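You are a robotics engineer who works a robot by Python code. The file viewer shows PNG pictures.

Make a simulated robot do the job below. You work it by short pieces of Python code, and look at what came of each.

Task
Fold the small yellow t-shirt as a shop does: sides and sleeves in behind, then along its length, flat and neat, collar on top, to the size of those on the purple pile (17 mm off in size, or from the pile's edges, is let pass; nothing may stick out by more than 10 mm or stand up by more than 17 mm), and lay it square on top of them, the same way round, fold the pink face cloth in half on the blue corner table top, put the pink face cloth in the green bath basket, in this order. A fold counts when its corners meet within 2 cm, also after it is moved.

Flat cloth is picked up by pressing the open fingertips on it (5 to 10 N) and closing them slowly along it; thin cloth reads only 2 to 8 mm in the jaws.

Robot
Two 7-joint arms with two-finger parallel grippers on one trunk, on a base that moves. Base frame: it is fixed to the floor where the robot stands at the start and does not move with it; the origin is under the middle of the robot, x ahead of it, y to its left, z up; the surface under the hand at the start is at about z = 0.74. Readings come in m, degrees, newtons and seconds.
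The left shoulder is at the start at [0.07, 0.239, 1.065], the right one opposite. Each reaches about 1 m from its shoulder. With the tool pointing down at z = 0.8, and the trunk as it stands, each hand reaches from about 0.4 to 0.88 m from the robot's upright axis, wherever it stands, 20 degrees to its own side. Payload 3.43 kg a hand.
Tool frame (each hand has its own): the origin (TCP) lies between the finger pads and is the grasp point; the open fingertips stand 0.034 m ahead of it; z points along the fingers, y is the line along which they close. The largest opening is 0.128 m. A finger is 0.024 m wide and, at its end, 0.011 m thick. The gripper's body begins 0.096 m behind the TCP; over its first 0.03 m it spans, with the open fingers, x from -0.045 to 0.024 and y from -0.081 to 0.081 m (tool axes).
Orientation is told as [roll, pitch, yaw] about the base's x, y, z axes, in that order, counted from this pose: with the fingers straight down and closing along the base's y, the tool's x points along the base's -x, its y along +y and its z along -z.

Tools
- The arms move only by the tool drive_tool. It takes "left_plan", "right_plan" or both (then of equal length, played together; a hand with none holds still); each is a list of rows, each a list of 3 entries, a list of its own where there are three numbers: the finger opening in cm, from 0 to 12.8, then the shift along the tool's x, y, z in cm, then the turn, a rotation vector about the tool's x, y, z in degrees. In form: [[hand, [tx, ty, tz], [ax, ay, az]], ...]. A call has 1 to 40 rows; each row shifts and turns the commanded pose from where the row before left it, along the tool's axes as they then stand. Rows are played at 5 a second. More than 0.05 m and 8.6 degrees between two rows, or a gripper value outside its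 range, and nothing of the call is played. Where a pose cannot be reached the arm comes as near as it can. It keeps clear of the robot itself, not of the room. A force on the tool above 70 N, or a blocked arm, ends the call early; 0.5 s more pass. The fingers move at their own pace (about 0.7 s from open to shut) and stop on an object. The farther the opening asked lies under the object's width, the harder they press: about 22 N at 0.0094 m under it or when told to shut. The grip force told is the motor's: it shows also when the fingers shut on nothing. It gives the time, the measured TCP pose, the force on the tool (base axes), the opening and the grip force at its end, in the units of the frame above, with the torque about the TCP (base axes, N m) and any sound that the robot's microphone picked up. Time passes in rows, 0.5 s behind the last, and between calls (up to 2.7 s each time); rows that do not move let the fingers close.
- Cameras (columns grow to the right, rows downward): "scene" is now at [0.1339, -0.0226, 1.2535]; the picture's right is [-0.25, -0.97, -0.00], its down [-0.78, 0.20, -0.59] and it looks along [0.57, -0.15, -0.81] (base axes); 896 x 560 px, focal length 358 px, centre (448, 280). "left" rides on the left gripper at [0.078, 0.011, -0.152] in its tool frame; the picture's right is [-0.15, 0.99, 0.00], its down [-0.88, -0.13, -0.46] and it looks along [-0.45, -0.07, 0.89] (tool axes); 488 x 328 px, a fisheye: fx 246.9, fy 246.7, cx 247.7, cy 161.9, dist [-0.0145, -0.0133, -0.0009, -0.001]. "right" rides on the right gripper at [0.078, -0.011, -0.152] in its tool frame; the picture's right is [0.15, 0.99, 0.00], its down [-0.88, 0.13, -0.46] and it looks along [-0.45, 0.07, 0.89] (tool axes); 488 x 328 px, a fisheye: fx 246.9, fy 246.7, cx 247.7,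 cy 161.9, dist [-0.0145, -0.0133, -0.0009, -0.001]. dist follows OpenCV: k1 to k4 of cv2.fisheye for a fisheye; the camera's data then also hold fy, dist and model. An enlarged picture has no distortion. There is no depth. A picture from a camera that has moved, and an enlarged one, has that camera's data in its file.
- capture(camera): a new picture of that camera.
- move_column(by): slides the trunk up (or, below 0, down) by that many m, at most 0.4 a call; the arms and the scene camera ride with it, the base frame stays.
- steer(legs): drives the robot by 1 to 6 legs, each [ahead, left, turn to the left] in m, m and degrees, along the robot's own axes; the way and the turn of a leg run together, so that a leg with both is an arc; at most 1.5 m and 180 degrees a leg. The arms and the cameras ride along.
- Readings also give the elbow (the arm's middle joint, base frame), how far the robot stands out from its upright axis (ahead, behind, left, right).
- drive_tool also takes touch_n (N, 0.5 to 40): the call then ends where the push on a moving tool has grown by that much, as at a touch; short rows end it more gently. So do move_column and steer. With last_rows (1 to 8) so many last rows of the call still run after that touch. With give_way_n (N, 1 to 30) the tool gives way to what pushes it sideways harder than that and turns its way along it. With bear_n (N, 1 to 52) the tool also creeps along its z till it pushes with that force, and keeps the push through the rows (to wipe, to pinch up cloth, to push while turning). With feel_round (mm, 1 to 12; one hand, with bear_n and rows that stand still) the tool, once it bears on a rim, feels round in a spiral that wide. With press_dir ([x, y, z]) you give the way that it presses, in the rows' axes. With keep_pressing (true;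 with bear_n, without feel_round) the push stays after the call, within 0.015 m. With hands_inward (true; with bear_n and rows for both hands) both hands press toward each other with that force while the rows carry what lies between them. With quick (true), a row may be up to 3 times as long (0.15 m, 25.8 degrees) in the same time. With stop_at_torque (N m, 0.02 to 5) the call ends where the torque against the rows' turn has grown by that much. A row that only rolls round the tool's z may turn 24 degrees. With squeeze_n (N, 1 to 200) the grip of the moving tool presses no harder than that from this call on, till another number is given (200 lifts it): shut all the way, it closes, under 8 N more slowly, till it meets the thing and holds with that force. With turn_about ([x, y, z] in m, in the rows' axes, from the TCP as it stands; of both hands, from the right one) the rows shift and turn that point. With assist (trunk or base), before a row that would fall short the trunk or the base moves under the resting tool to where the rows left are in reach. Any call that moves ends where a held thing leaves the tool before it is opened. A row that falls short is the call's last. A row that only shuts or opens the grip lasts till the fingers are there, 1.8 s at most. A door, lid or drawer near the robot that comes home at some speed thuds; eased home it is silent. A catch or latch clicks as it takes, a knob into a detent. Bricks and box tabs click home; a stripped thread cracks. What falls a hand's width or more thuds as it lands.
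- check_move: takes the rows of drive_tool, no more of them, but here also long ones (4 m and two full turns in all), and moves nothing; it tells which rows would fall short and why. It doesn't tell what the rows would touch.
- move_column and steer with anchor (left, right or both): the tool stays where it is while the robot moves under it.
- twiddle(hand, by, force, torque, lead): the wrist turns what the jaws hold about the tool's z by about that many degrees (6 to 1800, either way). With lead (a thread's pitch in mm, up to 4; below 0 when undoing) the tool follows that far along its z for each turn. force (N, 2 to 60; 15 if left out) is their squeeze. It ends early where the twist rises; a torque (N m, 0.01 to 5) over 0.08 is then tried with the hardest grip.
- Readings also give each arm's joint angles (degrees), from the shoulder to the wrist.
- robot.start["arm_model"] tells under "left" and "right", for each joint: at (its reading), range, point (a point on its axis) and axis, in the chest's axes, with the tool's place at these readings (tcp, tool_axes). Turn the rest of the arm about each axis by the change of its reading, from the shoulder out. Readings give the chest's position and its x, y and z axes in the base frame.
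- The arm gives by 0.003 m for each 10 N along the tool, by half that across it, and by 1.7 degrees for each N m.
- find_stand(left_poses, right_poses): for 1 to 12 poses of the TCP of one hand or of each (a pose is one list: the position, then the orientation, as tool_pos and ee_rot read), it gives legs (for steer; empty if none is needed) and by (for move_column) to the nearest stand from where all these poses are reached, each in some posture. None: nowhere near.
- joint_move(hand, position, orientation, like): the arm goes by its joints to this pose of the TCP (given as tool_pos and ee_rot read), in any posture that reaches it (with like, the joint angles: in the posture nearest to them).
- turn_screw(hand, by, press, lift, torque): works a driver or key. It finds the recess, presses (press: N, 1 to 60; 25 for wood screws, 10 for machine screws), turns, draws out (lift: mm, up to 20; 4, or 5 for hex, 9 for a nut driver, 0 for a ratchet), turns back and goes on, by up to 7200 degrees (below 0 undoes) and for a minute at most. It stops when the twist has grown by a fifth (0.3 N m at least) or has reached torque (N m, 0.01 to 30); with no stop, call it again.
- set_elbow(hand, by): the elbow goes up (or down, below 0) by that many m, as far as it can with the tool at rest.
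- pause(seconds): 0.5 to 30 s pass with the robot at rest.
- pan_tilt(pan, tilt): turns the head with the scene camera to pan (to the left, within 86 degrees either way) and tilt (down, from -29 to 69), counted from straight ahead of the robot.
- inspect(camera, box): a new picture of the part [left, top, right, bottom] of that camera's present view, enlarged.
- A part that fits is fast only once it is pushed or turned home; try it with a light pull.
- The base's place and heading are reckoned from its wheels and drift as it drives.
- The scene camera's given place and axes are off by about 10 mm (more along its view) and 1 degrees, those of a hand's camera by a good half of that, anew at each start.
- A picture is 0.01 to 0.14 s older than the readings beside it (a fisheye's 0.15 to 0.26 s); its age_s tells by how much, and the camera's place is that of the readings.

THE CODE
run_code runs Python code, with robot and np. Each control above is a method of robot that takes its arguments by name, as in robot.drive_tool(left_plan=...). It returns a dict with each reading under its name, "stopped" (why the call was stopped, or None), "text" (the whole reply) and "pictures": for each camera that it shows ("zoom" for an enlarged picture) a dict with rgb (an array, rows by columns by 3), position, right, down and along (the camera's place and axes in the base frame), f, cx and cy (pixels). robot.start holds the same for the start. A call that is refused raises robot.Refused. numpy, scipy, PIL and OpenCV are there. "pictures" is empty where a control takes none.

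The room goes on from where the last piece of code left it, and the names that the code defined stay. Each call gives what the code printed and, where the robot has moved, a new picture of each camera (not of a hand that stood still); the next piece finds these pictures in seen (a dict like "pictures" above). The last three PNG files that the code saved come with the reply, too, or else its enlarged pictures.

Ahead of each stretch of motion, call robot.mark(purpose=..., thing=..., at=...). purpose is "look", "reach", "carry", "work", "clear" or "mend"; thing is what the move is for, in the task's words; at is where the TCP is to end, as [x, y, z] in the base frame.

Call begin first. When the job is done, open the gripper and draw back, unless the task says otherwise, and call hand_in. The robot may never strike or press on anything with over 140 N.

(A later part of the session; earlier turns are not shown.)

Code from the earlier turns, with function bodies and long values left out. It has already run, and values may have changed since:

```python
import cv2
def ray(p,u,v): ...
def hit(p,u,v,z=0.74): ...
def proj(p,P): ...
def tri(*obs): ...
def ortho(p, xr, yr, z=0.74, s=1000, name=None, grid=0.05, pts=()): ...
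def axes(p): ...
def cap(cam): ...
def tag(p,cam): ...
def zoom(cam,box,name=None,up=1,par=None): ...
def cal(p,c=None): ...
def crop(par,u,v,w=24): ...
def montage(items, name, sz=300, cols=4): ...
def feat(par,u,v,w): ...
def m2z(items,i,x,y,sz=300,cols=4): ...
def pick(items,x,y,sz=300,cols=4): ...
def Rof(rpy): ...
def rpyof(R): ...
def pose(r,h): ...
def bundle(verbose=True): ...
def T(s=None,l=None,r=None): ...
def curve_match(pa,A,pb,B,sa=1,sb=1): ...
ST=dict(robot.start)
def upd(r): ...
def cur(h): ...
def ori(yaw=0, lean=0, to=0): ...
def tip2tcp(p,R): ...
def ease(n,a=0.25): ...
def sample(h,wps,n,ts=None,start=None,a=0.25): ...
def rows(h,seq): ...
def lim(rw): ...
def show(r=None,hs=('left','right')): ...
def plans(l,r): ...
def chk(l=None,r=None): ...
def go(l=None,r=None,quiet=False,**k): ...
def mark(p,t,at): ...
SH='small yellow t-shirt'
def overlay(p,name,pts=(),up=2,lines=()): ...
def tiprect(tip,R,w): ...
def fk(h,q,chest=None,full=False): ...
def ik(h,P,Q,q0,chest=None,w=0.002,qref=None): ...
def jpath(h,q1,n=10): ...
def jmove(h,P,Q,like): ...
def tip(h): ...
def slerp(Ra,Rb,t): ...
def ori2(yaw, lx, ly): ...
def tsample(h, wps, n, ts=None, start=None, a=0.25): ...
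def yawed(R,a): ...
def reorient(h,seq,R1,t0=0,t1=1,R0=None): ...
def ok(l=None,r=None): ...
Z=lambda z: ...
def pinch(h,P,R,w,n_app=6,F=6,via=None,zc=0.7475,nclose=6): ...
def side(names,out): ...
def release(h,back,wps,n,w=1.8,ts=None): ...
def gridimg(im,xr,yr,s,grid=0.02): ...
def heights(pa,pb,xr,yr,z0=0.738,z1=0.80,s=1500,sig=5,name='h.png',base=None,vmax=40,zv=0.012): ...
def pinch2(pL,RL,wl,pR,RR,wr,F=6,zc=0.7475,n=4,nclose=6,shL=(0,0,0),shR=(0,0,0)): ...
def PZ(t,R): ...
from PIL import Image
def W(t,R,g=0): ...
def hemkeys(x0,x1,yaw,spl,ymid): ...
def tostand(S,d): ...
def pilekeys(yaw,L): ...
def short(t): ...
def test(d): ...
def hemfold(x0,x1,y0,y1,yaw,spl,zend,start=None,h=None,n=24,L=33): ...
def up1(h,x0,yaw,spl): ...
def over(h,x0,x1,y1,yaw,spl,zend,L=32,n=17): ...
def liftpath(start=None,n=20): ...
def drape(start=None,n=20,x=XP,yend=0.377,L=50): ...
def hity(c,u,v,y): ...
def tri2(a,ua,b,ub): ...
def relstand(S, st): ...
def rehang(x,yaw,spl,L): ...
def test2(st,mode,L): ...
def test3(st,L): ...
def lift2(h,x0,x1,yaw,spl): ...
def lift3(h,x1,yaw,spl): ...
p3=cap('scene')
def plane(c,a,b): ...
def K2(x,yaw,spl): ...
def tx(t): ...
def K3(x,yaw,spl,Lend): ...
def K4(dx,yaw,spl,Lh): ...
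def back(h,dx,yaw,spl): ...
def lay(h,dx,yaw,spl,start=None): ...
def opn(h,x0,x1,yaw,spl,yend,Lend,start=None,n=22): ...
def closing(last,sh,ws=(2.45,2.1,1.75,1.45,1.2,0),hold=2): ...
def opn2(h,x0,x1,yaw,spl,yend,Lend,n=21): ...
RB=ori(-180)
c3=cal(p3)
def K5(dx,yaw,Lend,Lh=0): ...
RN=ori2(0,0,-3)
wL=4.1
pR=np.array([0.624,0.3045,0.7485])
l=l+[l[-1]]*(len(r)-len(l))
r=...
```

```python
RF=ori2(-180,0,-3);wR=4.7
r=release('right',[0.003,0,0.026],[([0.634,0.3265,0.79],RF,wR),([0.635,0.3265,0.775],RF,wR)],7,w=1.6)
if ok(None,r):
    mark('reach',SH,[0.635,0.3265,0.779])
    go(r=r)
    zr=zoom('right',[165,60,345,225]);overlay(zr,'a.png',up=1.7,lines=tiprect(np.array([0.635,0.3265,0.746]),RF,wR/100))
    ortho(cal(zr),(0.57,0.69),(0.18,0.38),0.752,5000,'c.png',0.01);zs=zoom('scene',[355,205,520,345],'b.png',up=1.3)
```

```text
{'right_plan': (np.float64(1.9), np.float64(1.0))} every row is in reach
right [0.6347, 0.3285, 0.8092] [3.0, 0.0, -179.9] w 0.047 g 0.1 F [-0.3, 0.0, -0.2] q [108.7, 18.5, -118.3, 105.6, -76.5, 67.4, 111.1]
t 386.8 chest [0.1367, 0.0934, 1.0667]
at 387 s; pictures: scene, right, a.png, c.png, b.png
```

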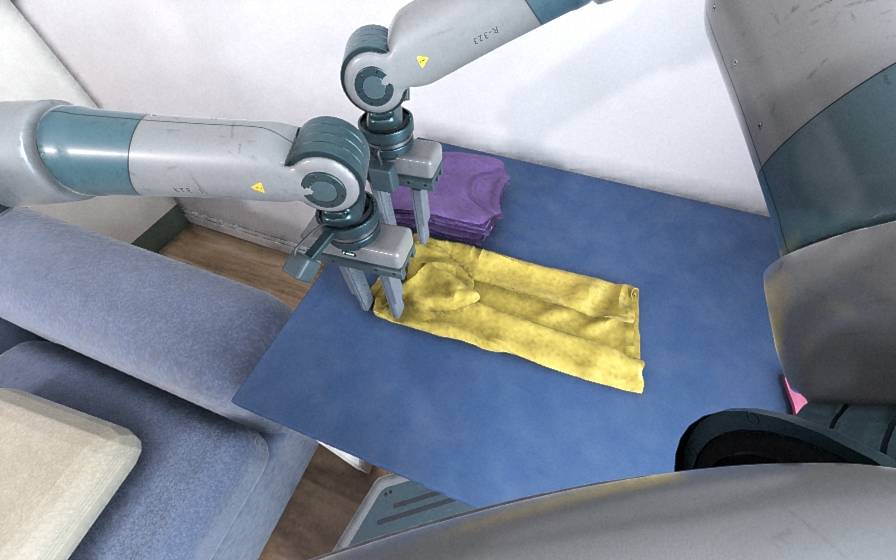

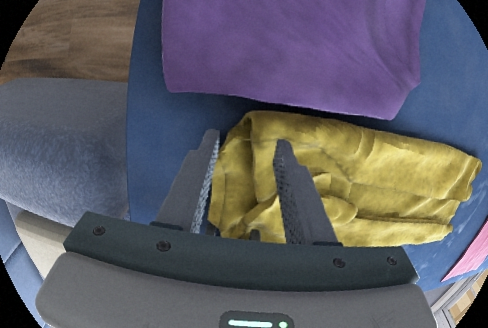

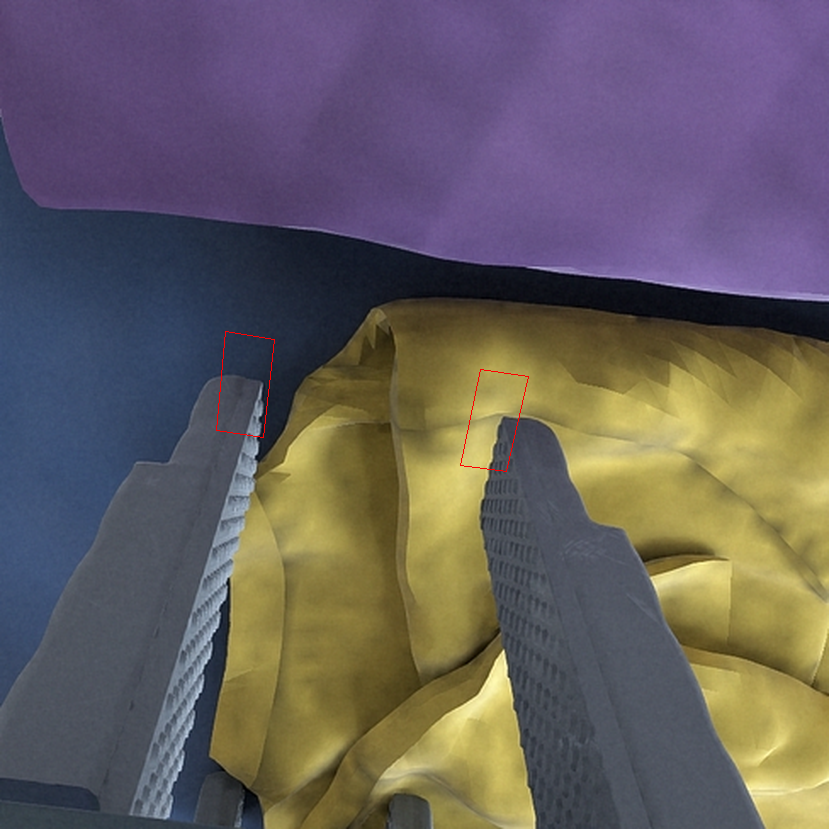

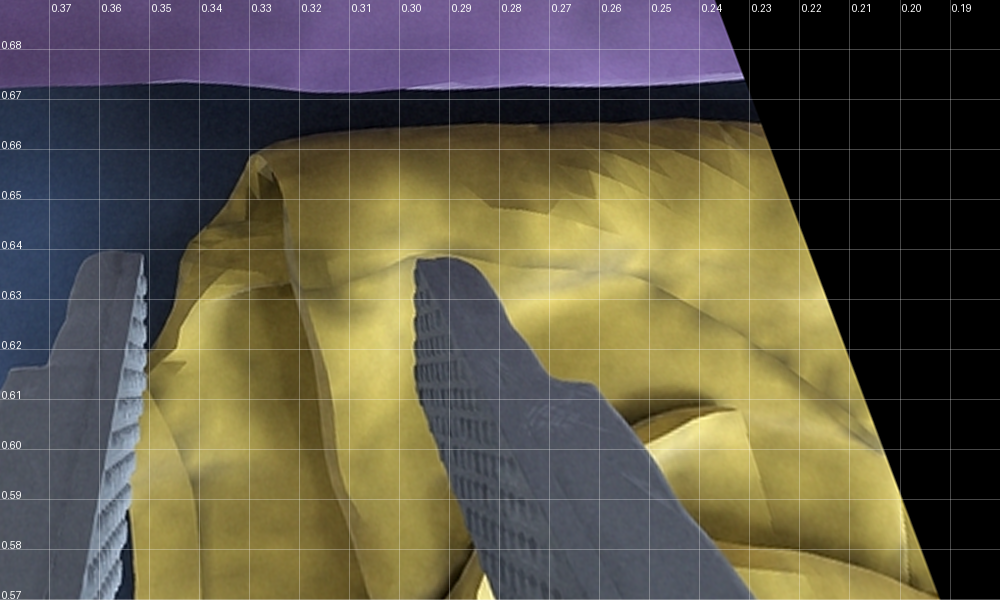

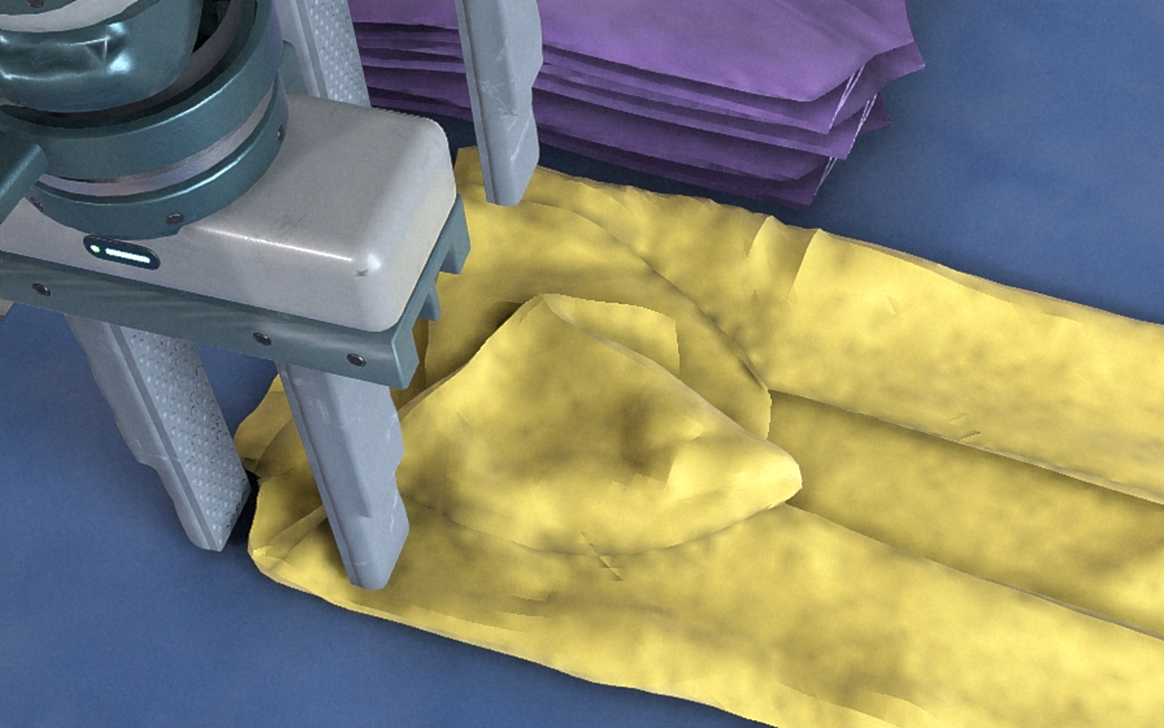

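```python
r=tsample('right',[([0.639,0.3255,0.7455],RF,wR)],4)
go(r=r,quiet=True)
pL_,QL=cur('left');pR_,QR=cur('right')
def seq(p_,Q_,w0,sh):
    ws=list(np.linspace(w0,1.2,8)[1:])+[0];sh=np.array(sh,float)
    return [(p_,Q_,w0)]*3+[(p_+sh*(i+1)/8,Q_,g) for i,g in enumerate(ws)]+[(p_+sh,Q_,0)]*2
go(l=seq(pL_,QL,wL,[0,-0.013,0]),r=seq(pR_,QR,wR,[0,-0.015,0]),bear_n=6);print(tip('left'),tip('right'))
zoom('left',[165,60,345,225],'a.png',up=1.5);zoom('right',[165,60,345,225],'b.png',up=1.5);zoom('scene',[355,205,520,345],'c.png',up=1.3);
```

```text
left [0.5051, 0.3132, 0.7778] [-2.8, -0.1, 0.2] w 0.007 g 7.1 F [-0.4, 1.7, 6.7] q [87.7, 17.3, -96.3, 121.4, -95.0, 82.5, -107.0]
right [0.6388, 0.3132, 0.7791] [2.7, -0.1, 180.0] w 0.0063 g 9.1 F [-0.1, 2.2, 5.6] q [106.3, 20.2, -120.1, 107.2, -80.4, 65.1, 112.2]
t 390.9 chest [0.1359, 0.0933, 1.0667]
[0.5052 0.3115 0.7438] [0.6387 0.3116 0.7451]
at 391 s; pictures: scene, right, left, a.png, b.png, c.png
```

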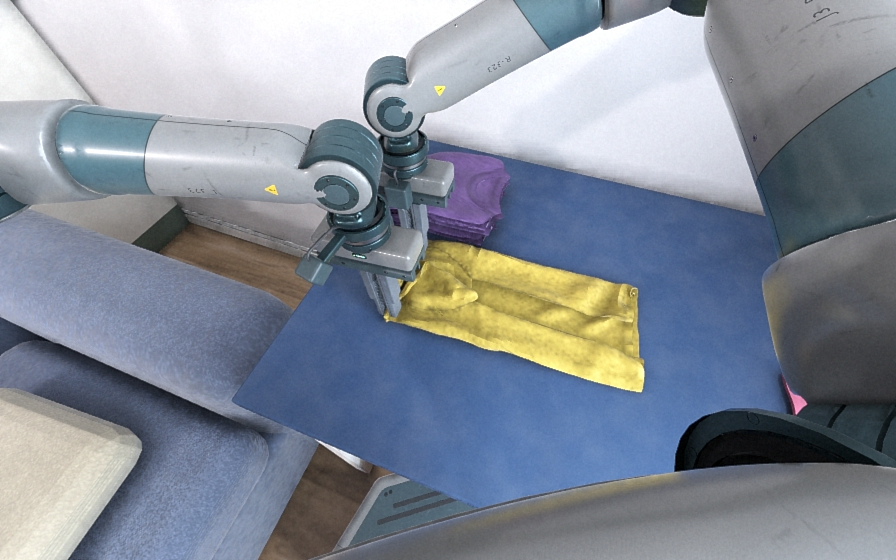

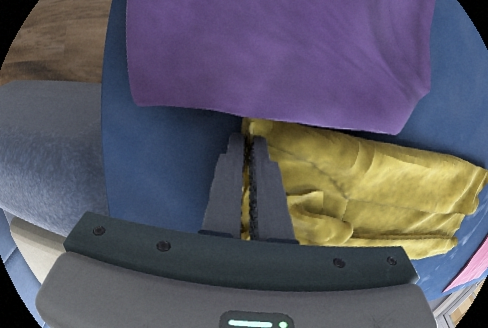

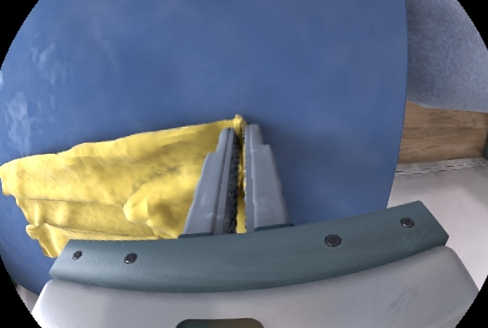

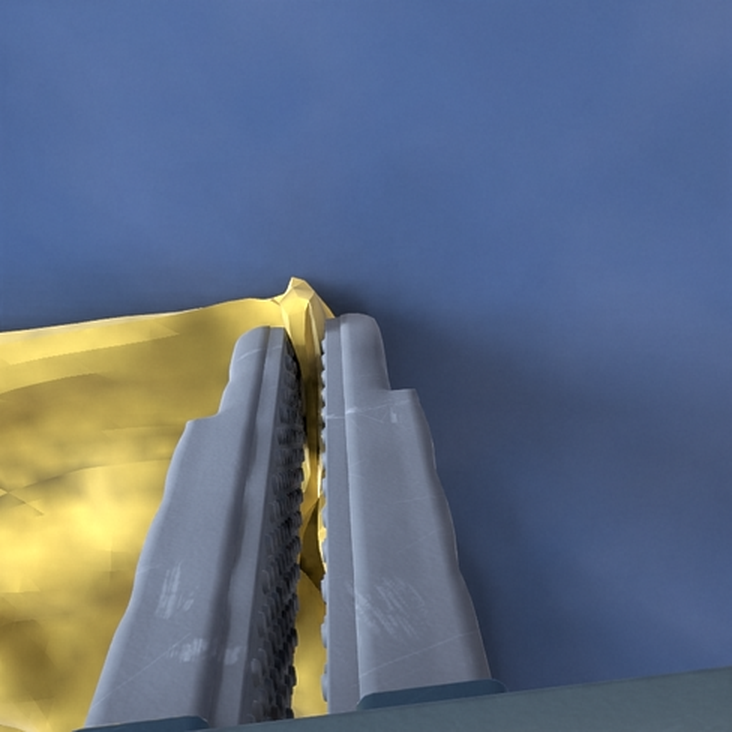

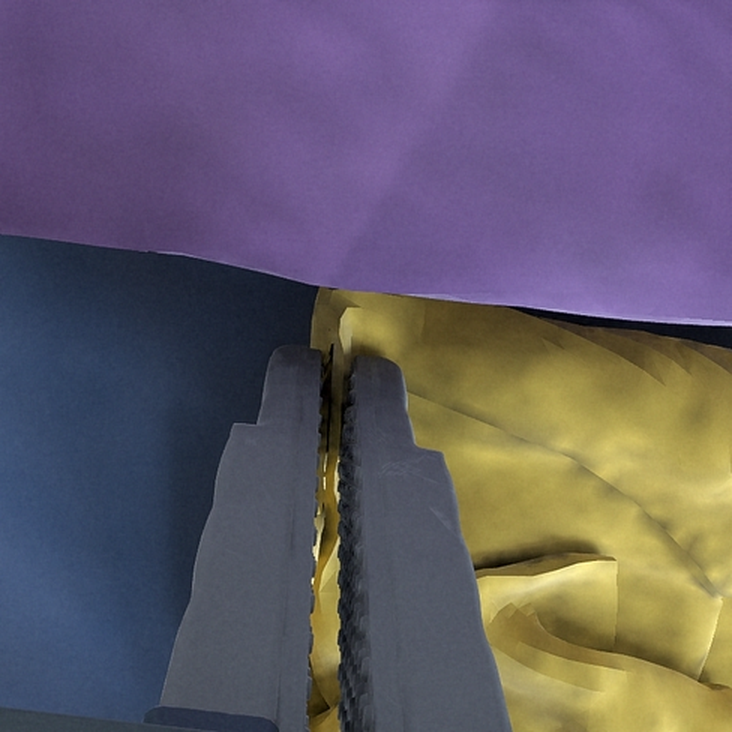

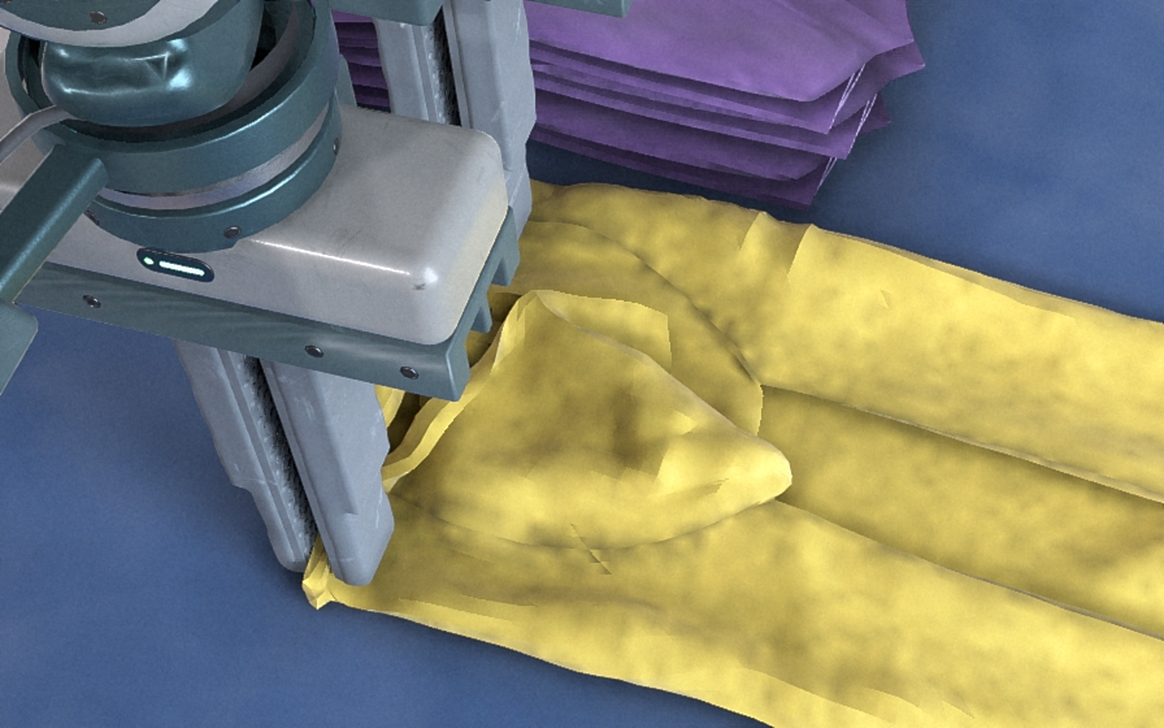

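```python
HS=0.067
def both(P,n,ts=None,spl=0):
    l=tsample('left',[([x-HS,y,z],ori2(0,0,a),0) for x,y,z,a in P],n,ts=ts)
    r=tsample('right',[([x+HS,y,z],ori2(-180,spl,a),0) for x,y,z,a in P],n,ts=ts)
    return l,r
l,r=both([(0.570,0.298,0.80,-2),(0.57,0.245,0.91,0),(0.59,0.175,1.025,0)],14)
if ok(l,r):
    mark('carry',SH,[0.709,0.235,0.86])
    go(l=l,r=r)
    zoom('left',[60,30,330,240],'a.png',up=1.6);zoom('right',[160,40,430,245],'b.png',up=1.6);zoom('scene',[440,100,680,400],'c.png',up=1.6);
```

```text
{'left_plan': (np.float64(2.79), np.float64(0.45)), 'right_plan': (np.float64(2.78), np.float64(0.45))} every row is in reach
left [0.523, 0.1746, 1.0576] [-0.2, -0.1, -0.2] w 0.0037 g 22.5 F [-0.5, -0.3, 0.0] q [112.8, -2.3, -75.3, 103.6, -64.7, 96.8, -101.5]
right [0.658, 0.1735, 1.0557] [0.3, -0.1, -180.0] w 0.0045 g 22.4 F [-0.4, 0.8, -1.0] q [132.8, 41.7, -109.3, 114.4, -57.5, 87.8, 98.2]
t 394.7 chest [0.137, 0.0917, 1.0672]
at 395 s; pictures: scene, right, left, a.png, b.png, c.png
```

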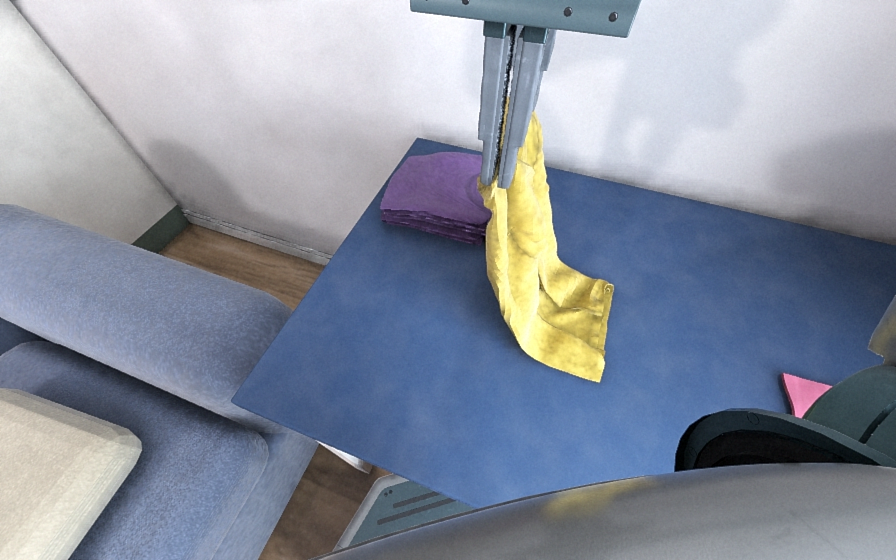

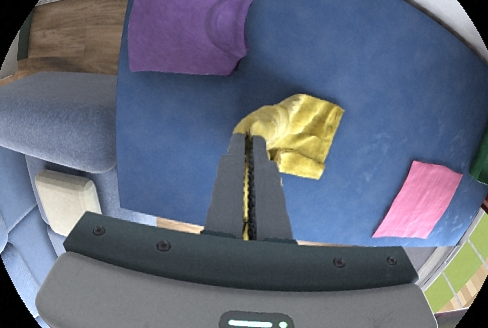

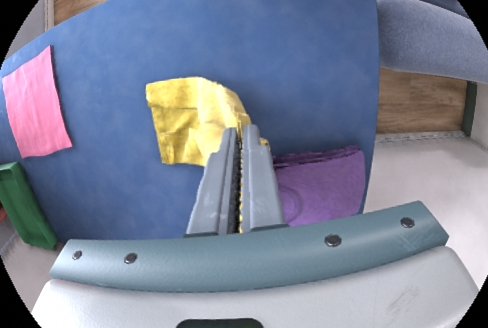

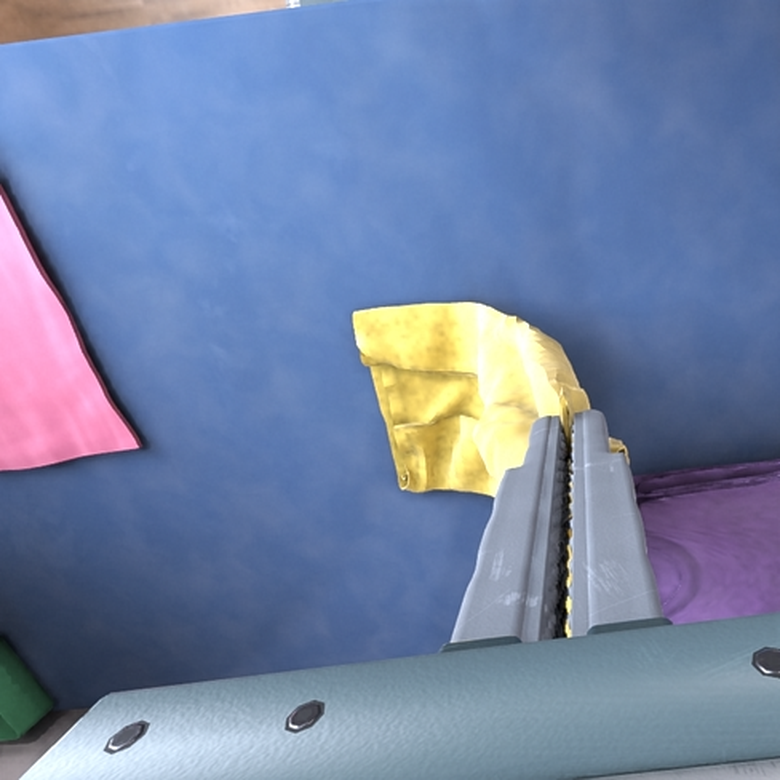

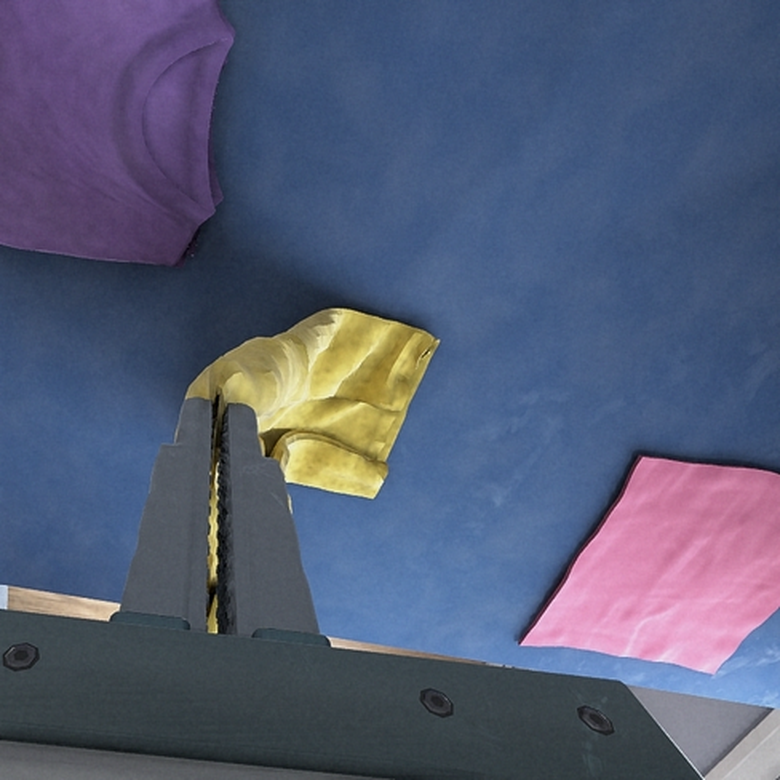

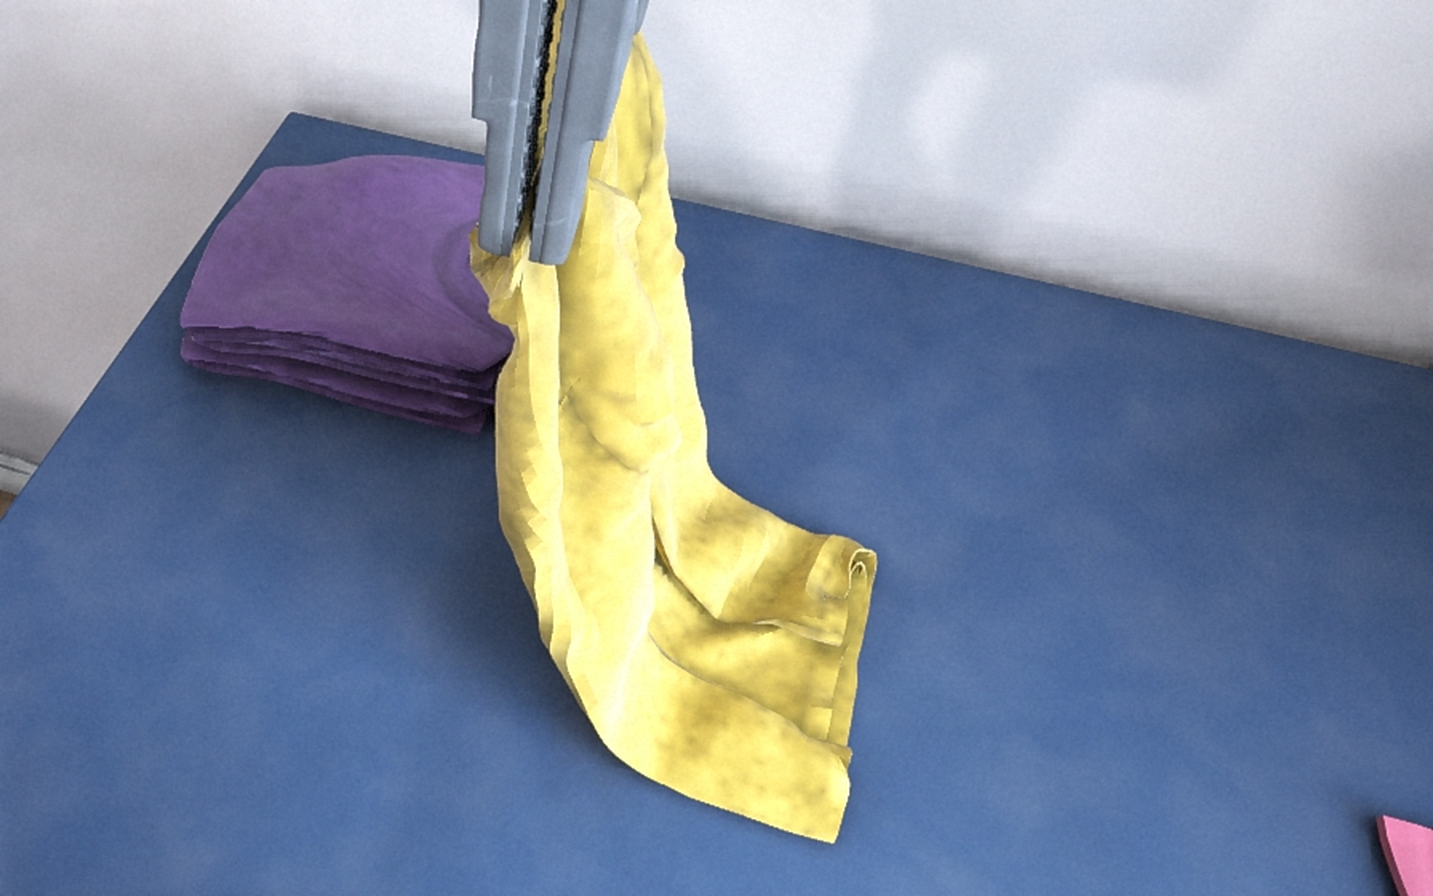

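```python
l,r=both([(0.63,0.155,1.07,0),(0.71,0.145,1.088,0),(0.787,0.165,1.088,0)],16,spl=2)
if ok(l,r):
    go(l=l,r=r)
    zl=zoom('left',[110,20,380,220],'a.png',up=1.6);zr=zoom('right',[110,20,380,220],'b.png',up=1.6);zs=zoom('scene',[370,0,660,300],'c.png',up=1.6);
```

```text
{'left_plan': (np.float64(1.82), np.float64(0.08)), 'right_plan': (np.float64(1.83), np.float64(0.57))} every row is in reach
left [0.7185, 0.1644, 1.1217] [-0.2, 0.0, -0.2] w 0.0037 g 22.1 F [-0.3, -1.0, -0.3] q [119.7, -20.8, -84.2, 47.1, -65.7, 104.2, -139.5]
right [0.8522, 0.165, 1.123] [-0.2, 2.1, -179.9] w 0.0045 g 22.5 F [-1.1, -0.4, -0.1] q [128.6, 37.8, -110.5, 76.6, -64.2, 100.2, 67.4]
t 398.4 chest [0.1379, 0.0914, 1.0671]
at 399 s; pictures: scene, right, left, a.png, b.png, c.png
```

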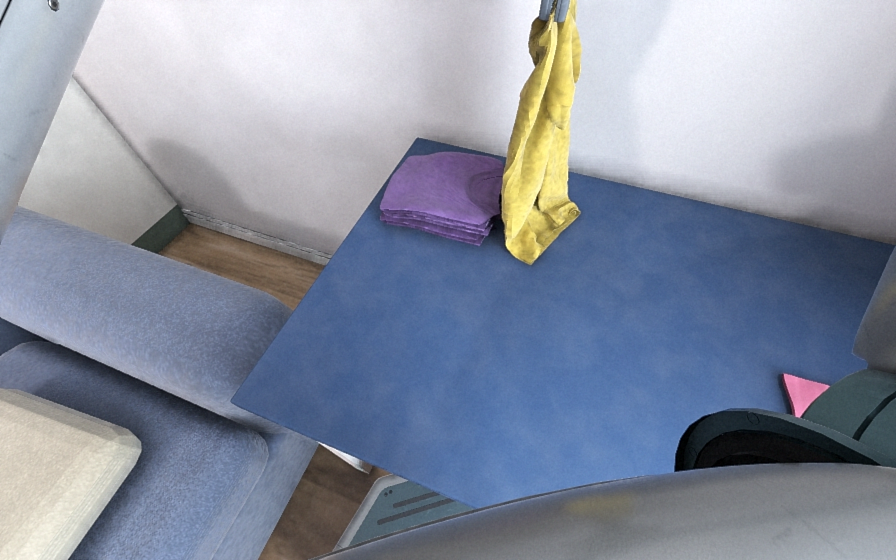

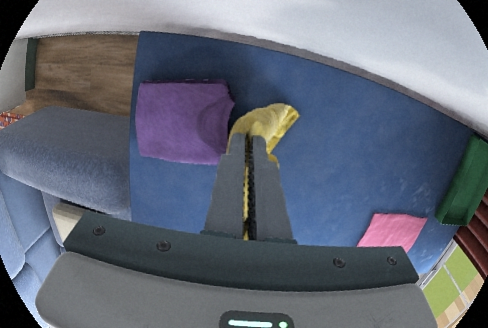

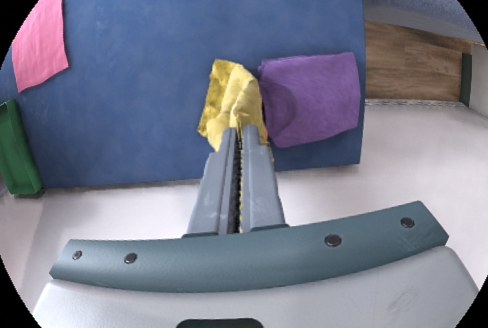

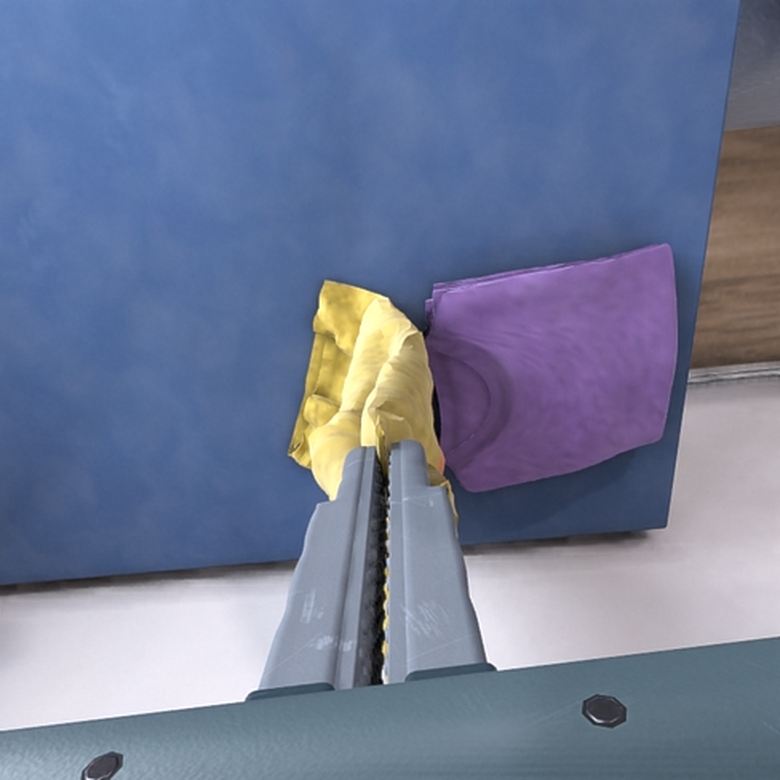

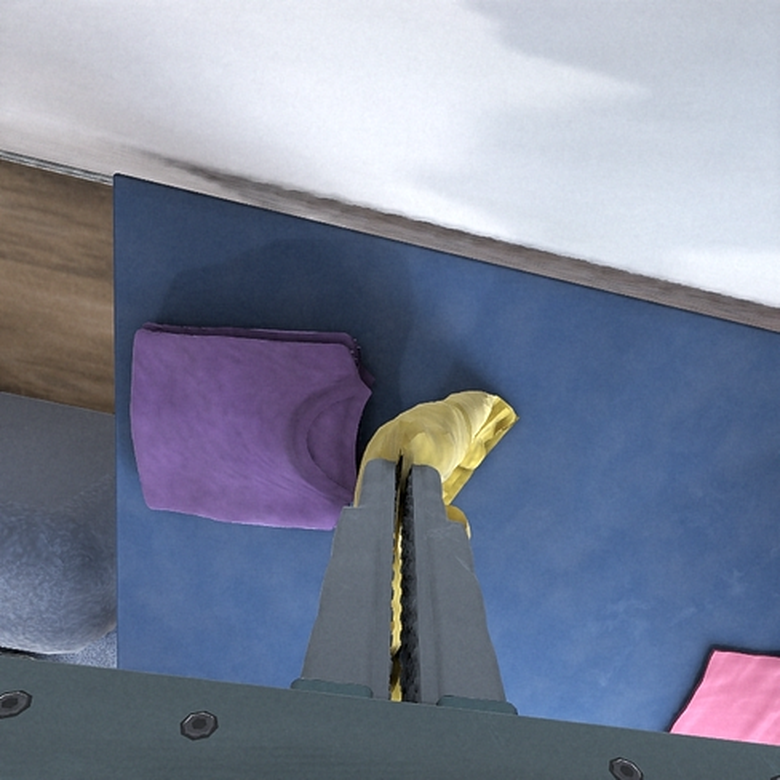

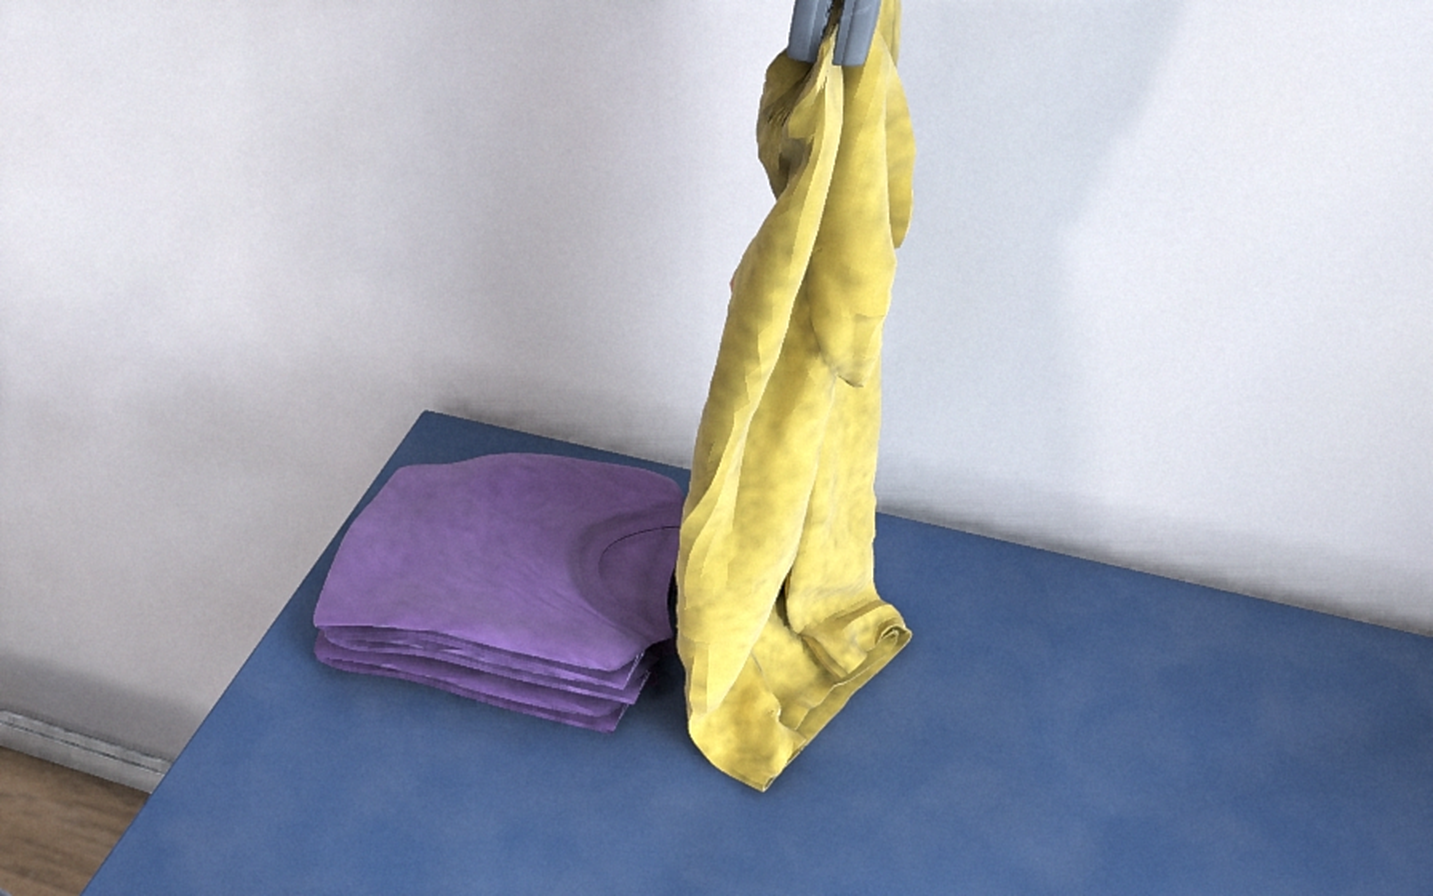

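```python
cs=cal(zs);cr=cal(zr);cl=cal(zl)
print('hem near',tri((cs,765/1.6,790/1.6),(cl,327/1.6,281/1.6)))
print('hem far',tri((cs,912/1.6,633/1.6),(cr,519/1.6,418/1.6),(cl,289/1.6,455/1.6)))
zpl=zoom('left',[250,40,375,160]);zpr=zoom('right',[125,65,245,175]);zp=zoom('scene',[370,135,520,255])
ims=[]
for z_ in (zp,zpl,zpr):
    ortho(cal(z_),(0.65,0.90),(0.16,0.42),0.79,1900,'a.png',0.02);ims.append(np.array(Image.open('a.png')))
Image.fromarray(np.hstack(ims)).save('a.png')
zoom('scene',[495,0,615,110],'b.png',up=1.3);zoom('left',[190,70,300,180],'c.png',up=1.5);
```

```text
hem near (array([0.6647, 0.1113, 0.7421]), [0.001, 0.001])
hem far (array([0.8165, 0.0403, 0.7472]), [0.0001, 0.0002, 0.0002])
at 399 s; pictures: a.png, b.png, c.png
```

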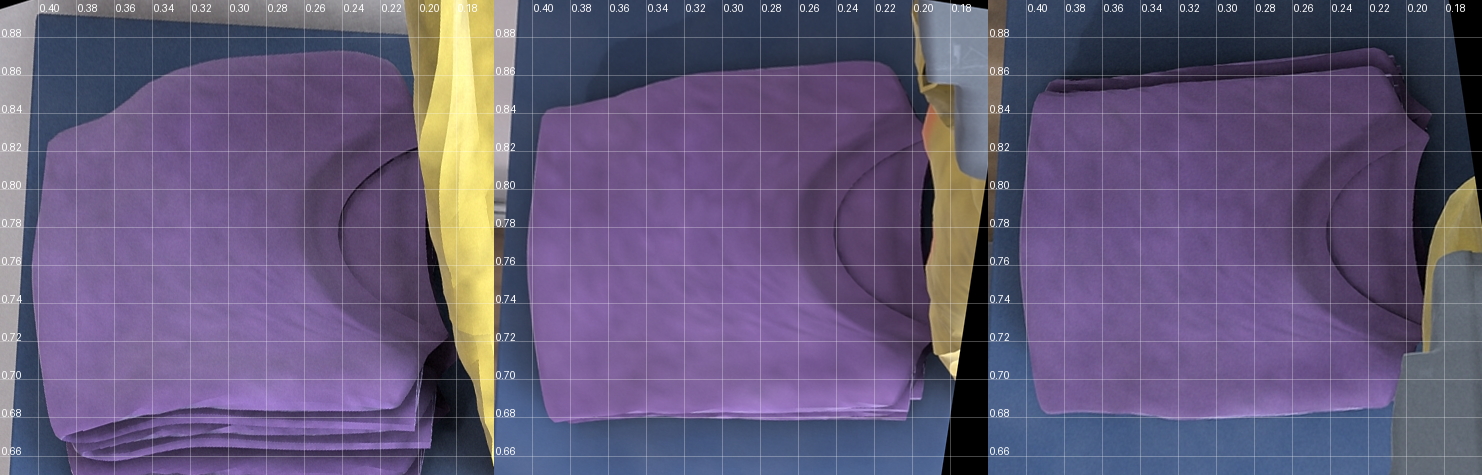

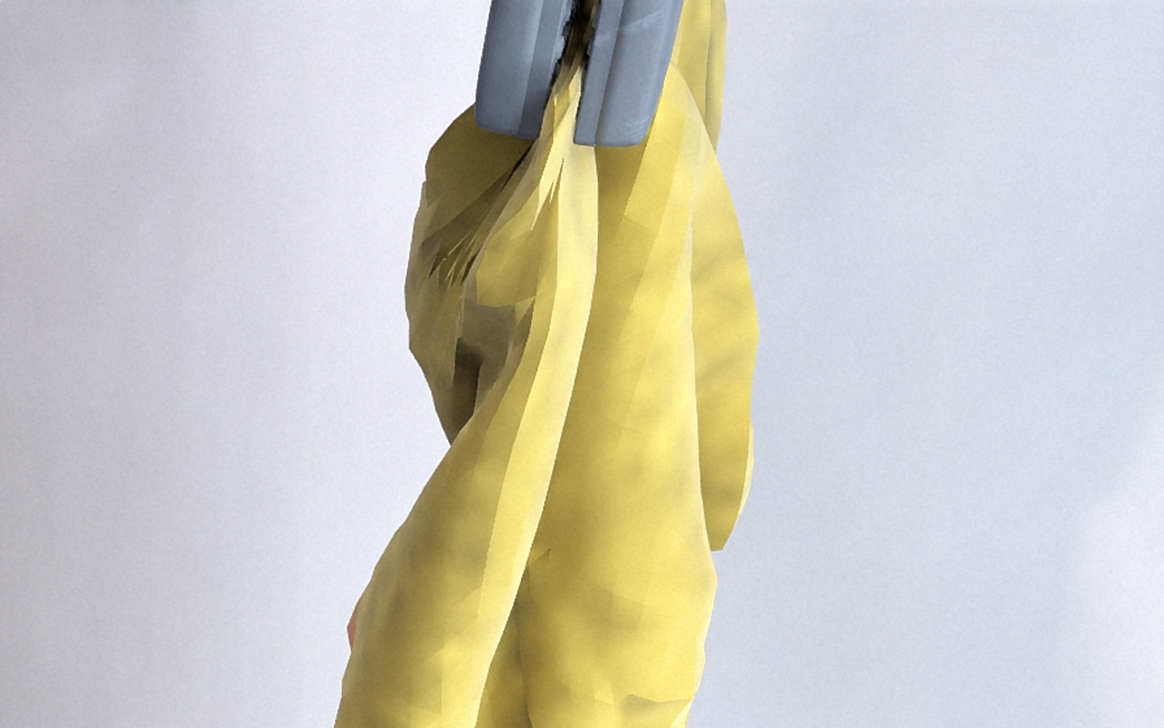

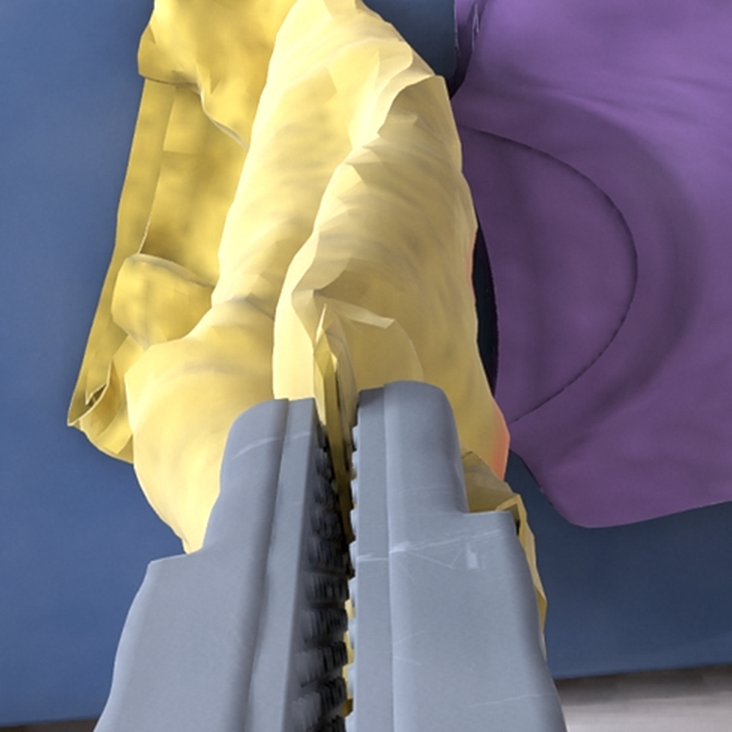

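```python
import inspect as _i
from PIL import Image
cs=cap('scene'); cl=cap('left'); cr=cap('right')
Image.fromarray(cs['rgb']).save('a.png')
Image.fromarray(np.hstack([cl['rgb'],cr['rgb']])).resize((1952,656)).save('b.png')
print(ST.keys() if isinstance(ST,dict) else ST)
```

```text
dict_keys(['stopped', 'text', 'time', 'left_tool_pos', 'left_ee_rot', 'left_contact_force', 'left_ft_torque', 'left_gripper_width', 'left_grasp_force', 'left_joint angles', 'left_elbow', 'right_tool_pos', 'right_ee_rot', 'right_contact_force', 'right_ft_torque', 'right_gripper_width', 'right_grasp_force', 'right_joint angles', 'right_elbow', 'trunk travel left (down, up)', 'robot x, y, heading', 'stands out', 'chest position', 'chest axes', 'head pan, tilt', 'pictures', 'arm_model', "left joints allow a turn about the tool's z of", 'left_mean force', 'right_mean force', "right joints allow a turn about the tool's z of"])
at 399 s; pictures: a.png, b.png
```

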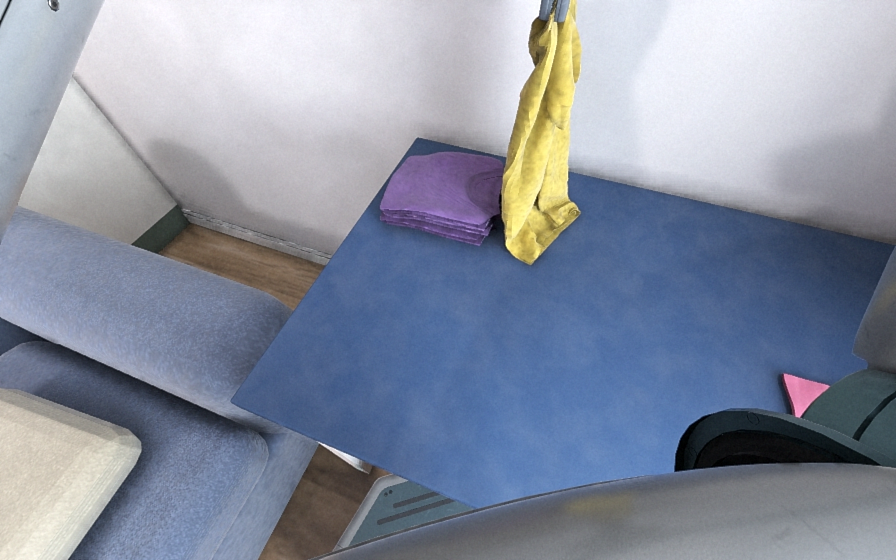

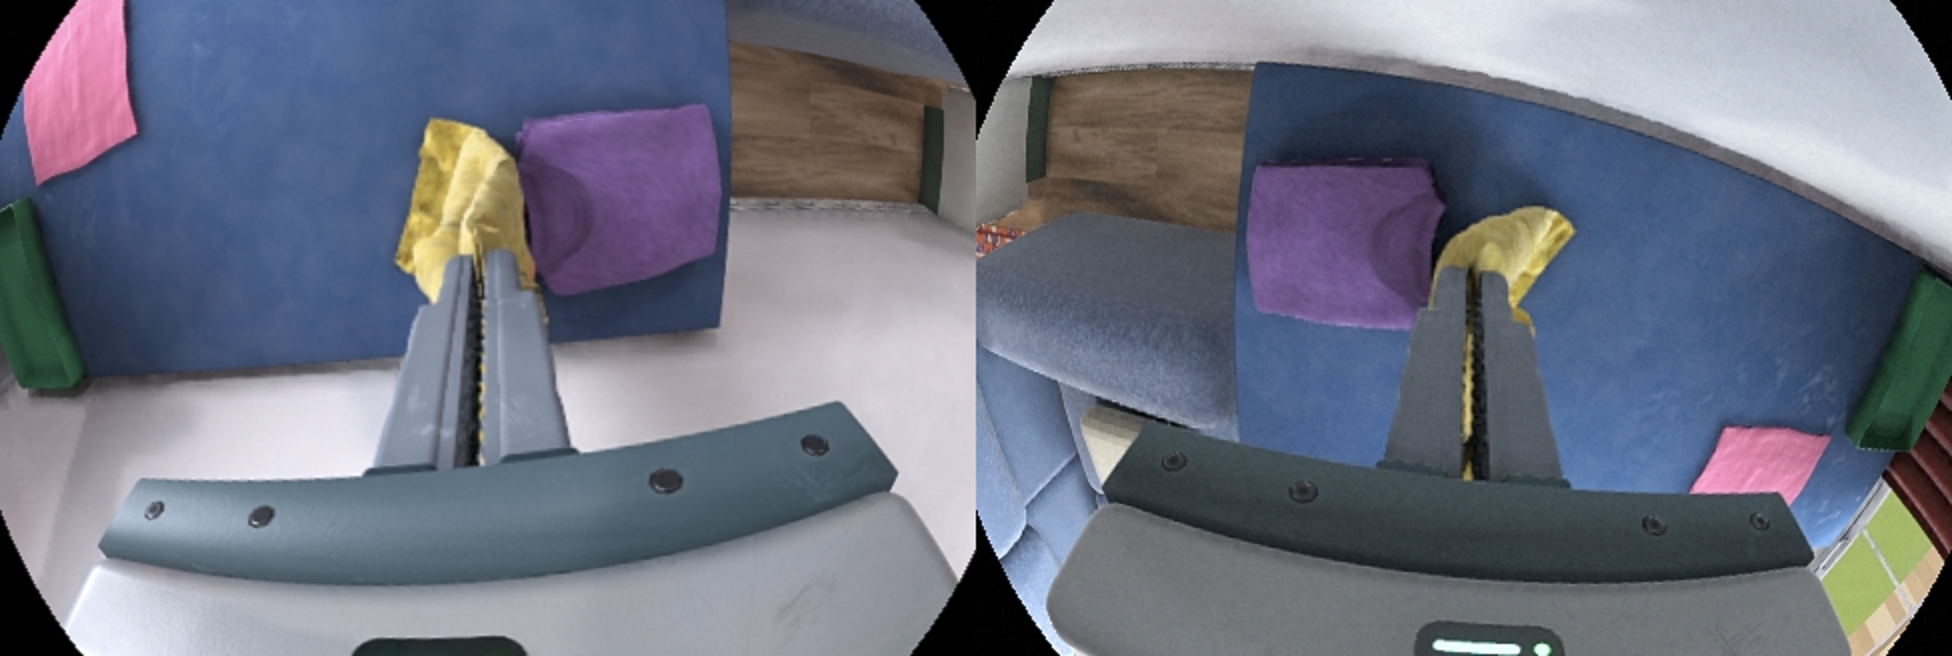

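```python
z1=zoom('scene',[440,0,640,280],'a.png',up=1.5,par=cs)
z2=zoom('left',[170,30,330,170],'b.png',up=1.5,par=cl)
show()
print(z1['rgb'].shape)
```

```text
left [0.7185, 0.1644, 1.1217] [-0.2, 0.0, -0.2] w 0.0037 g 22.1 F [-0.3, -1.0, -0.3] q [119.7, -20.8, -84.2, 47.1, -65.7, 104.2, -139.5]
right [0.8522, 0.165, 1.123] [-0.2, 2.1, -179.9] w 0.0045 g 22.5 F [-1.1, -0.4, -0.1] q [128.6, 37.8, -110.5, 76.6, -64.2, 100.2, 67.4]
t 398.4 chest [0.1379, 0.0914, 1.0671]
(560, 896, 3)
at 399 s; pictures: a.png, b.png
```

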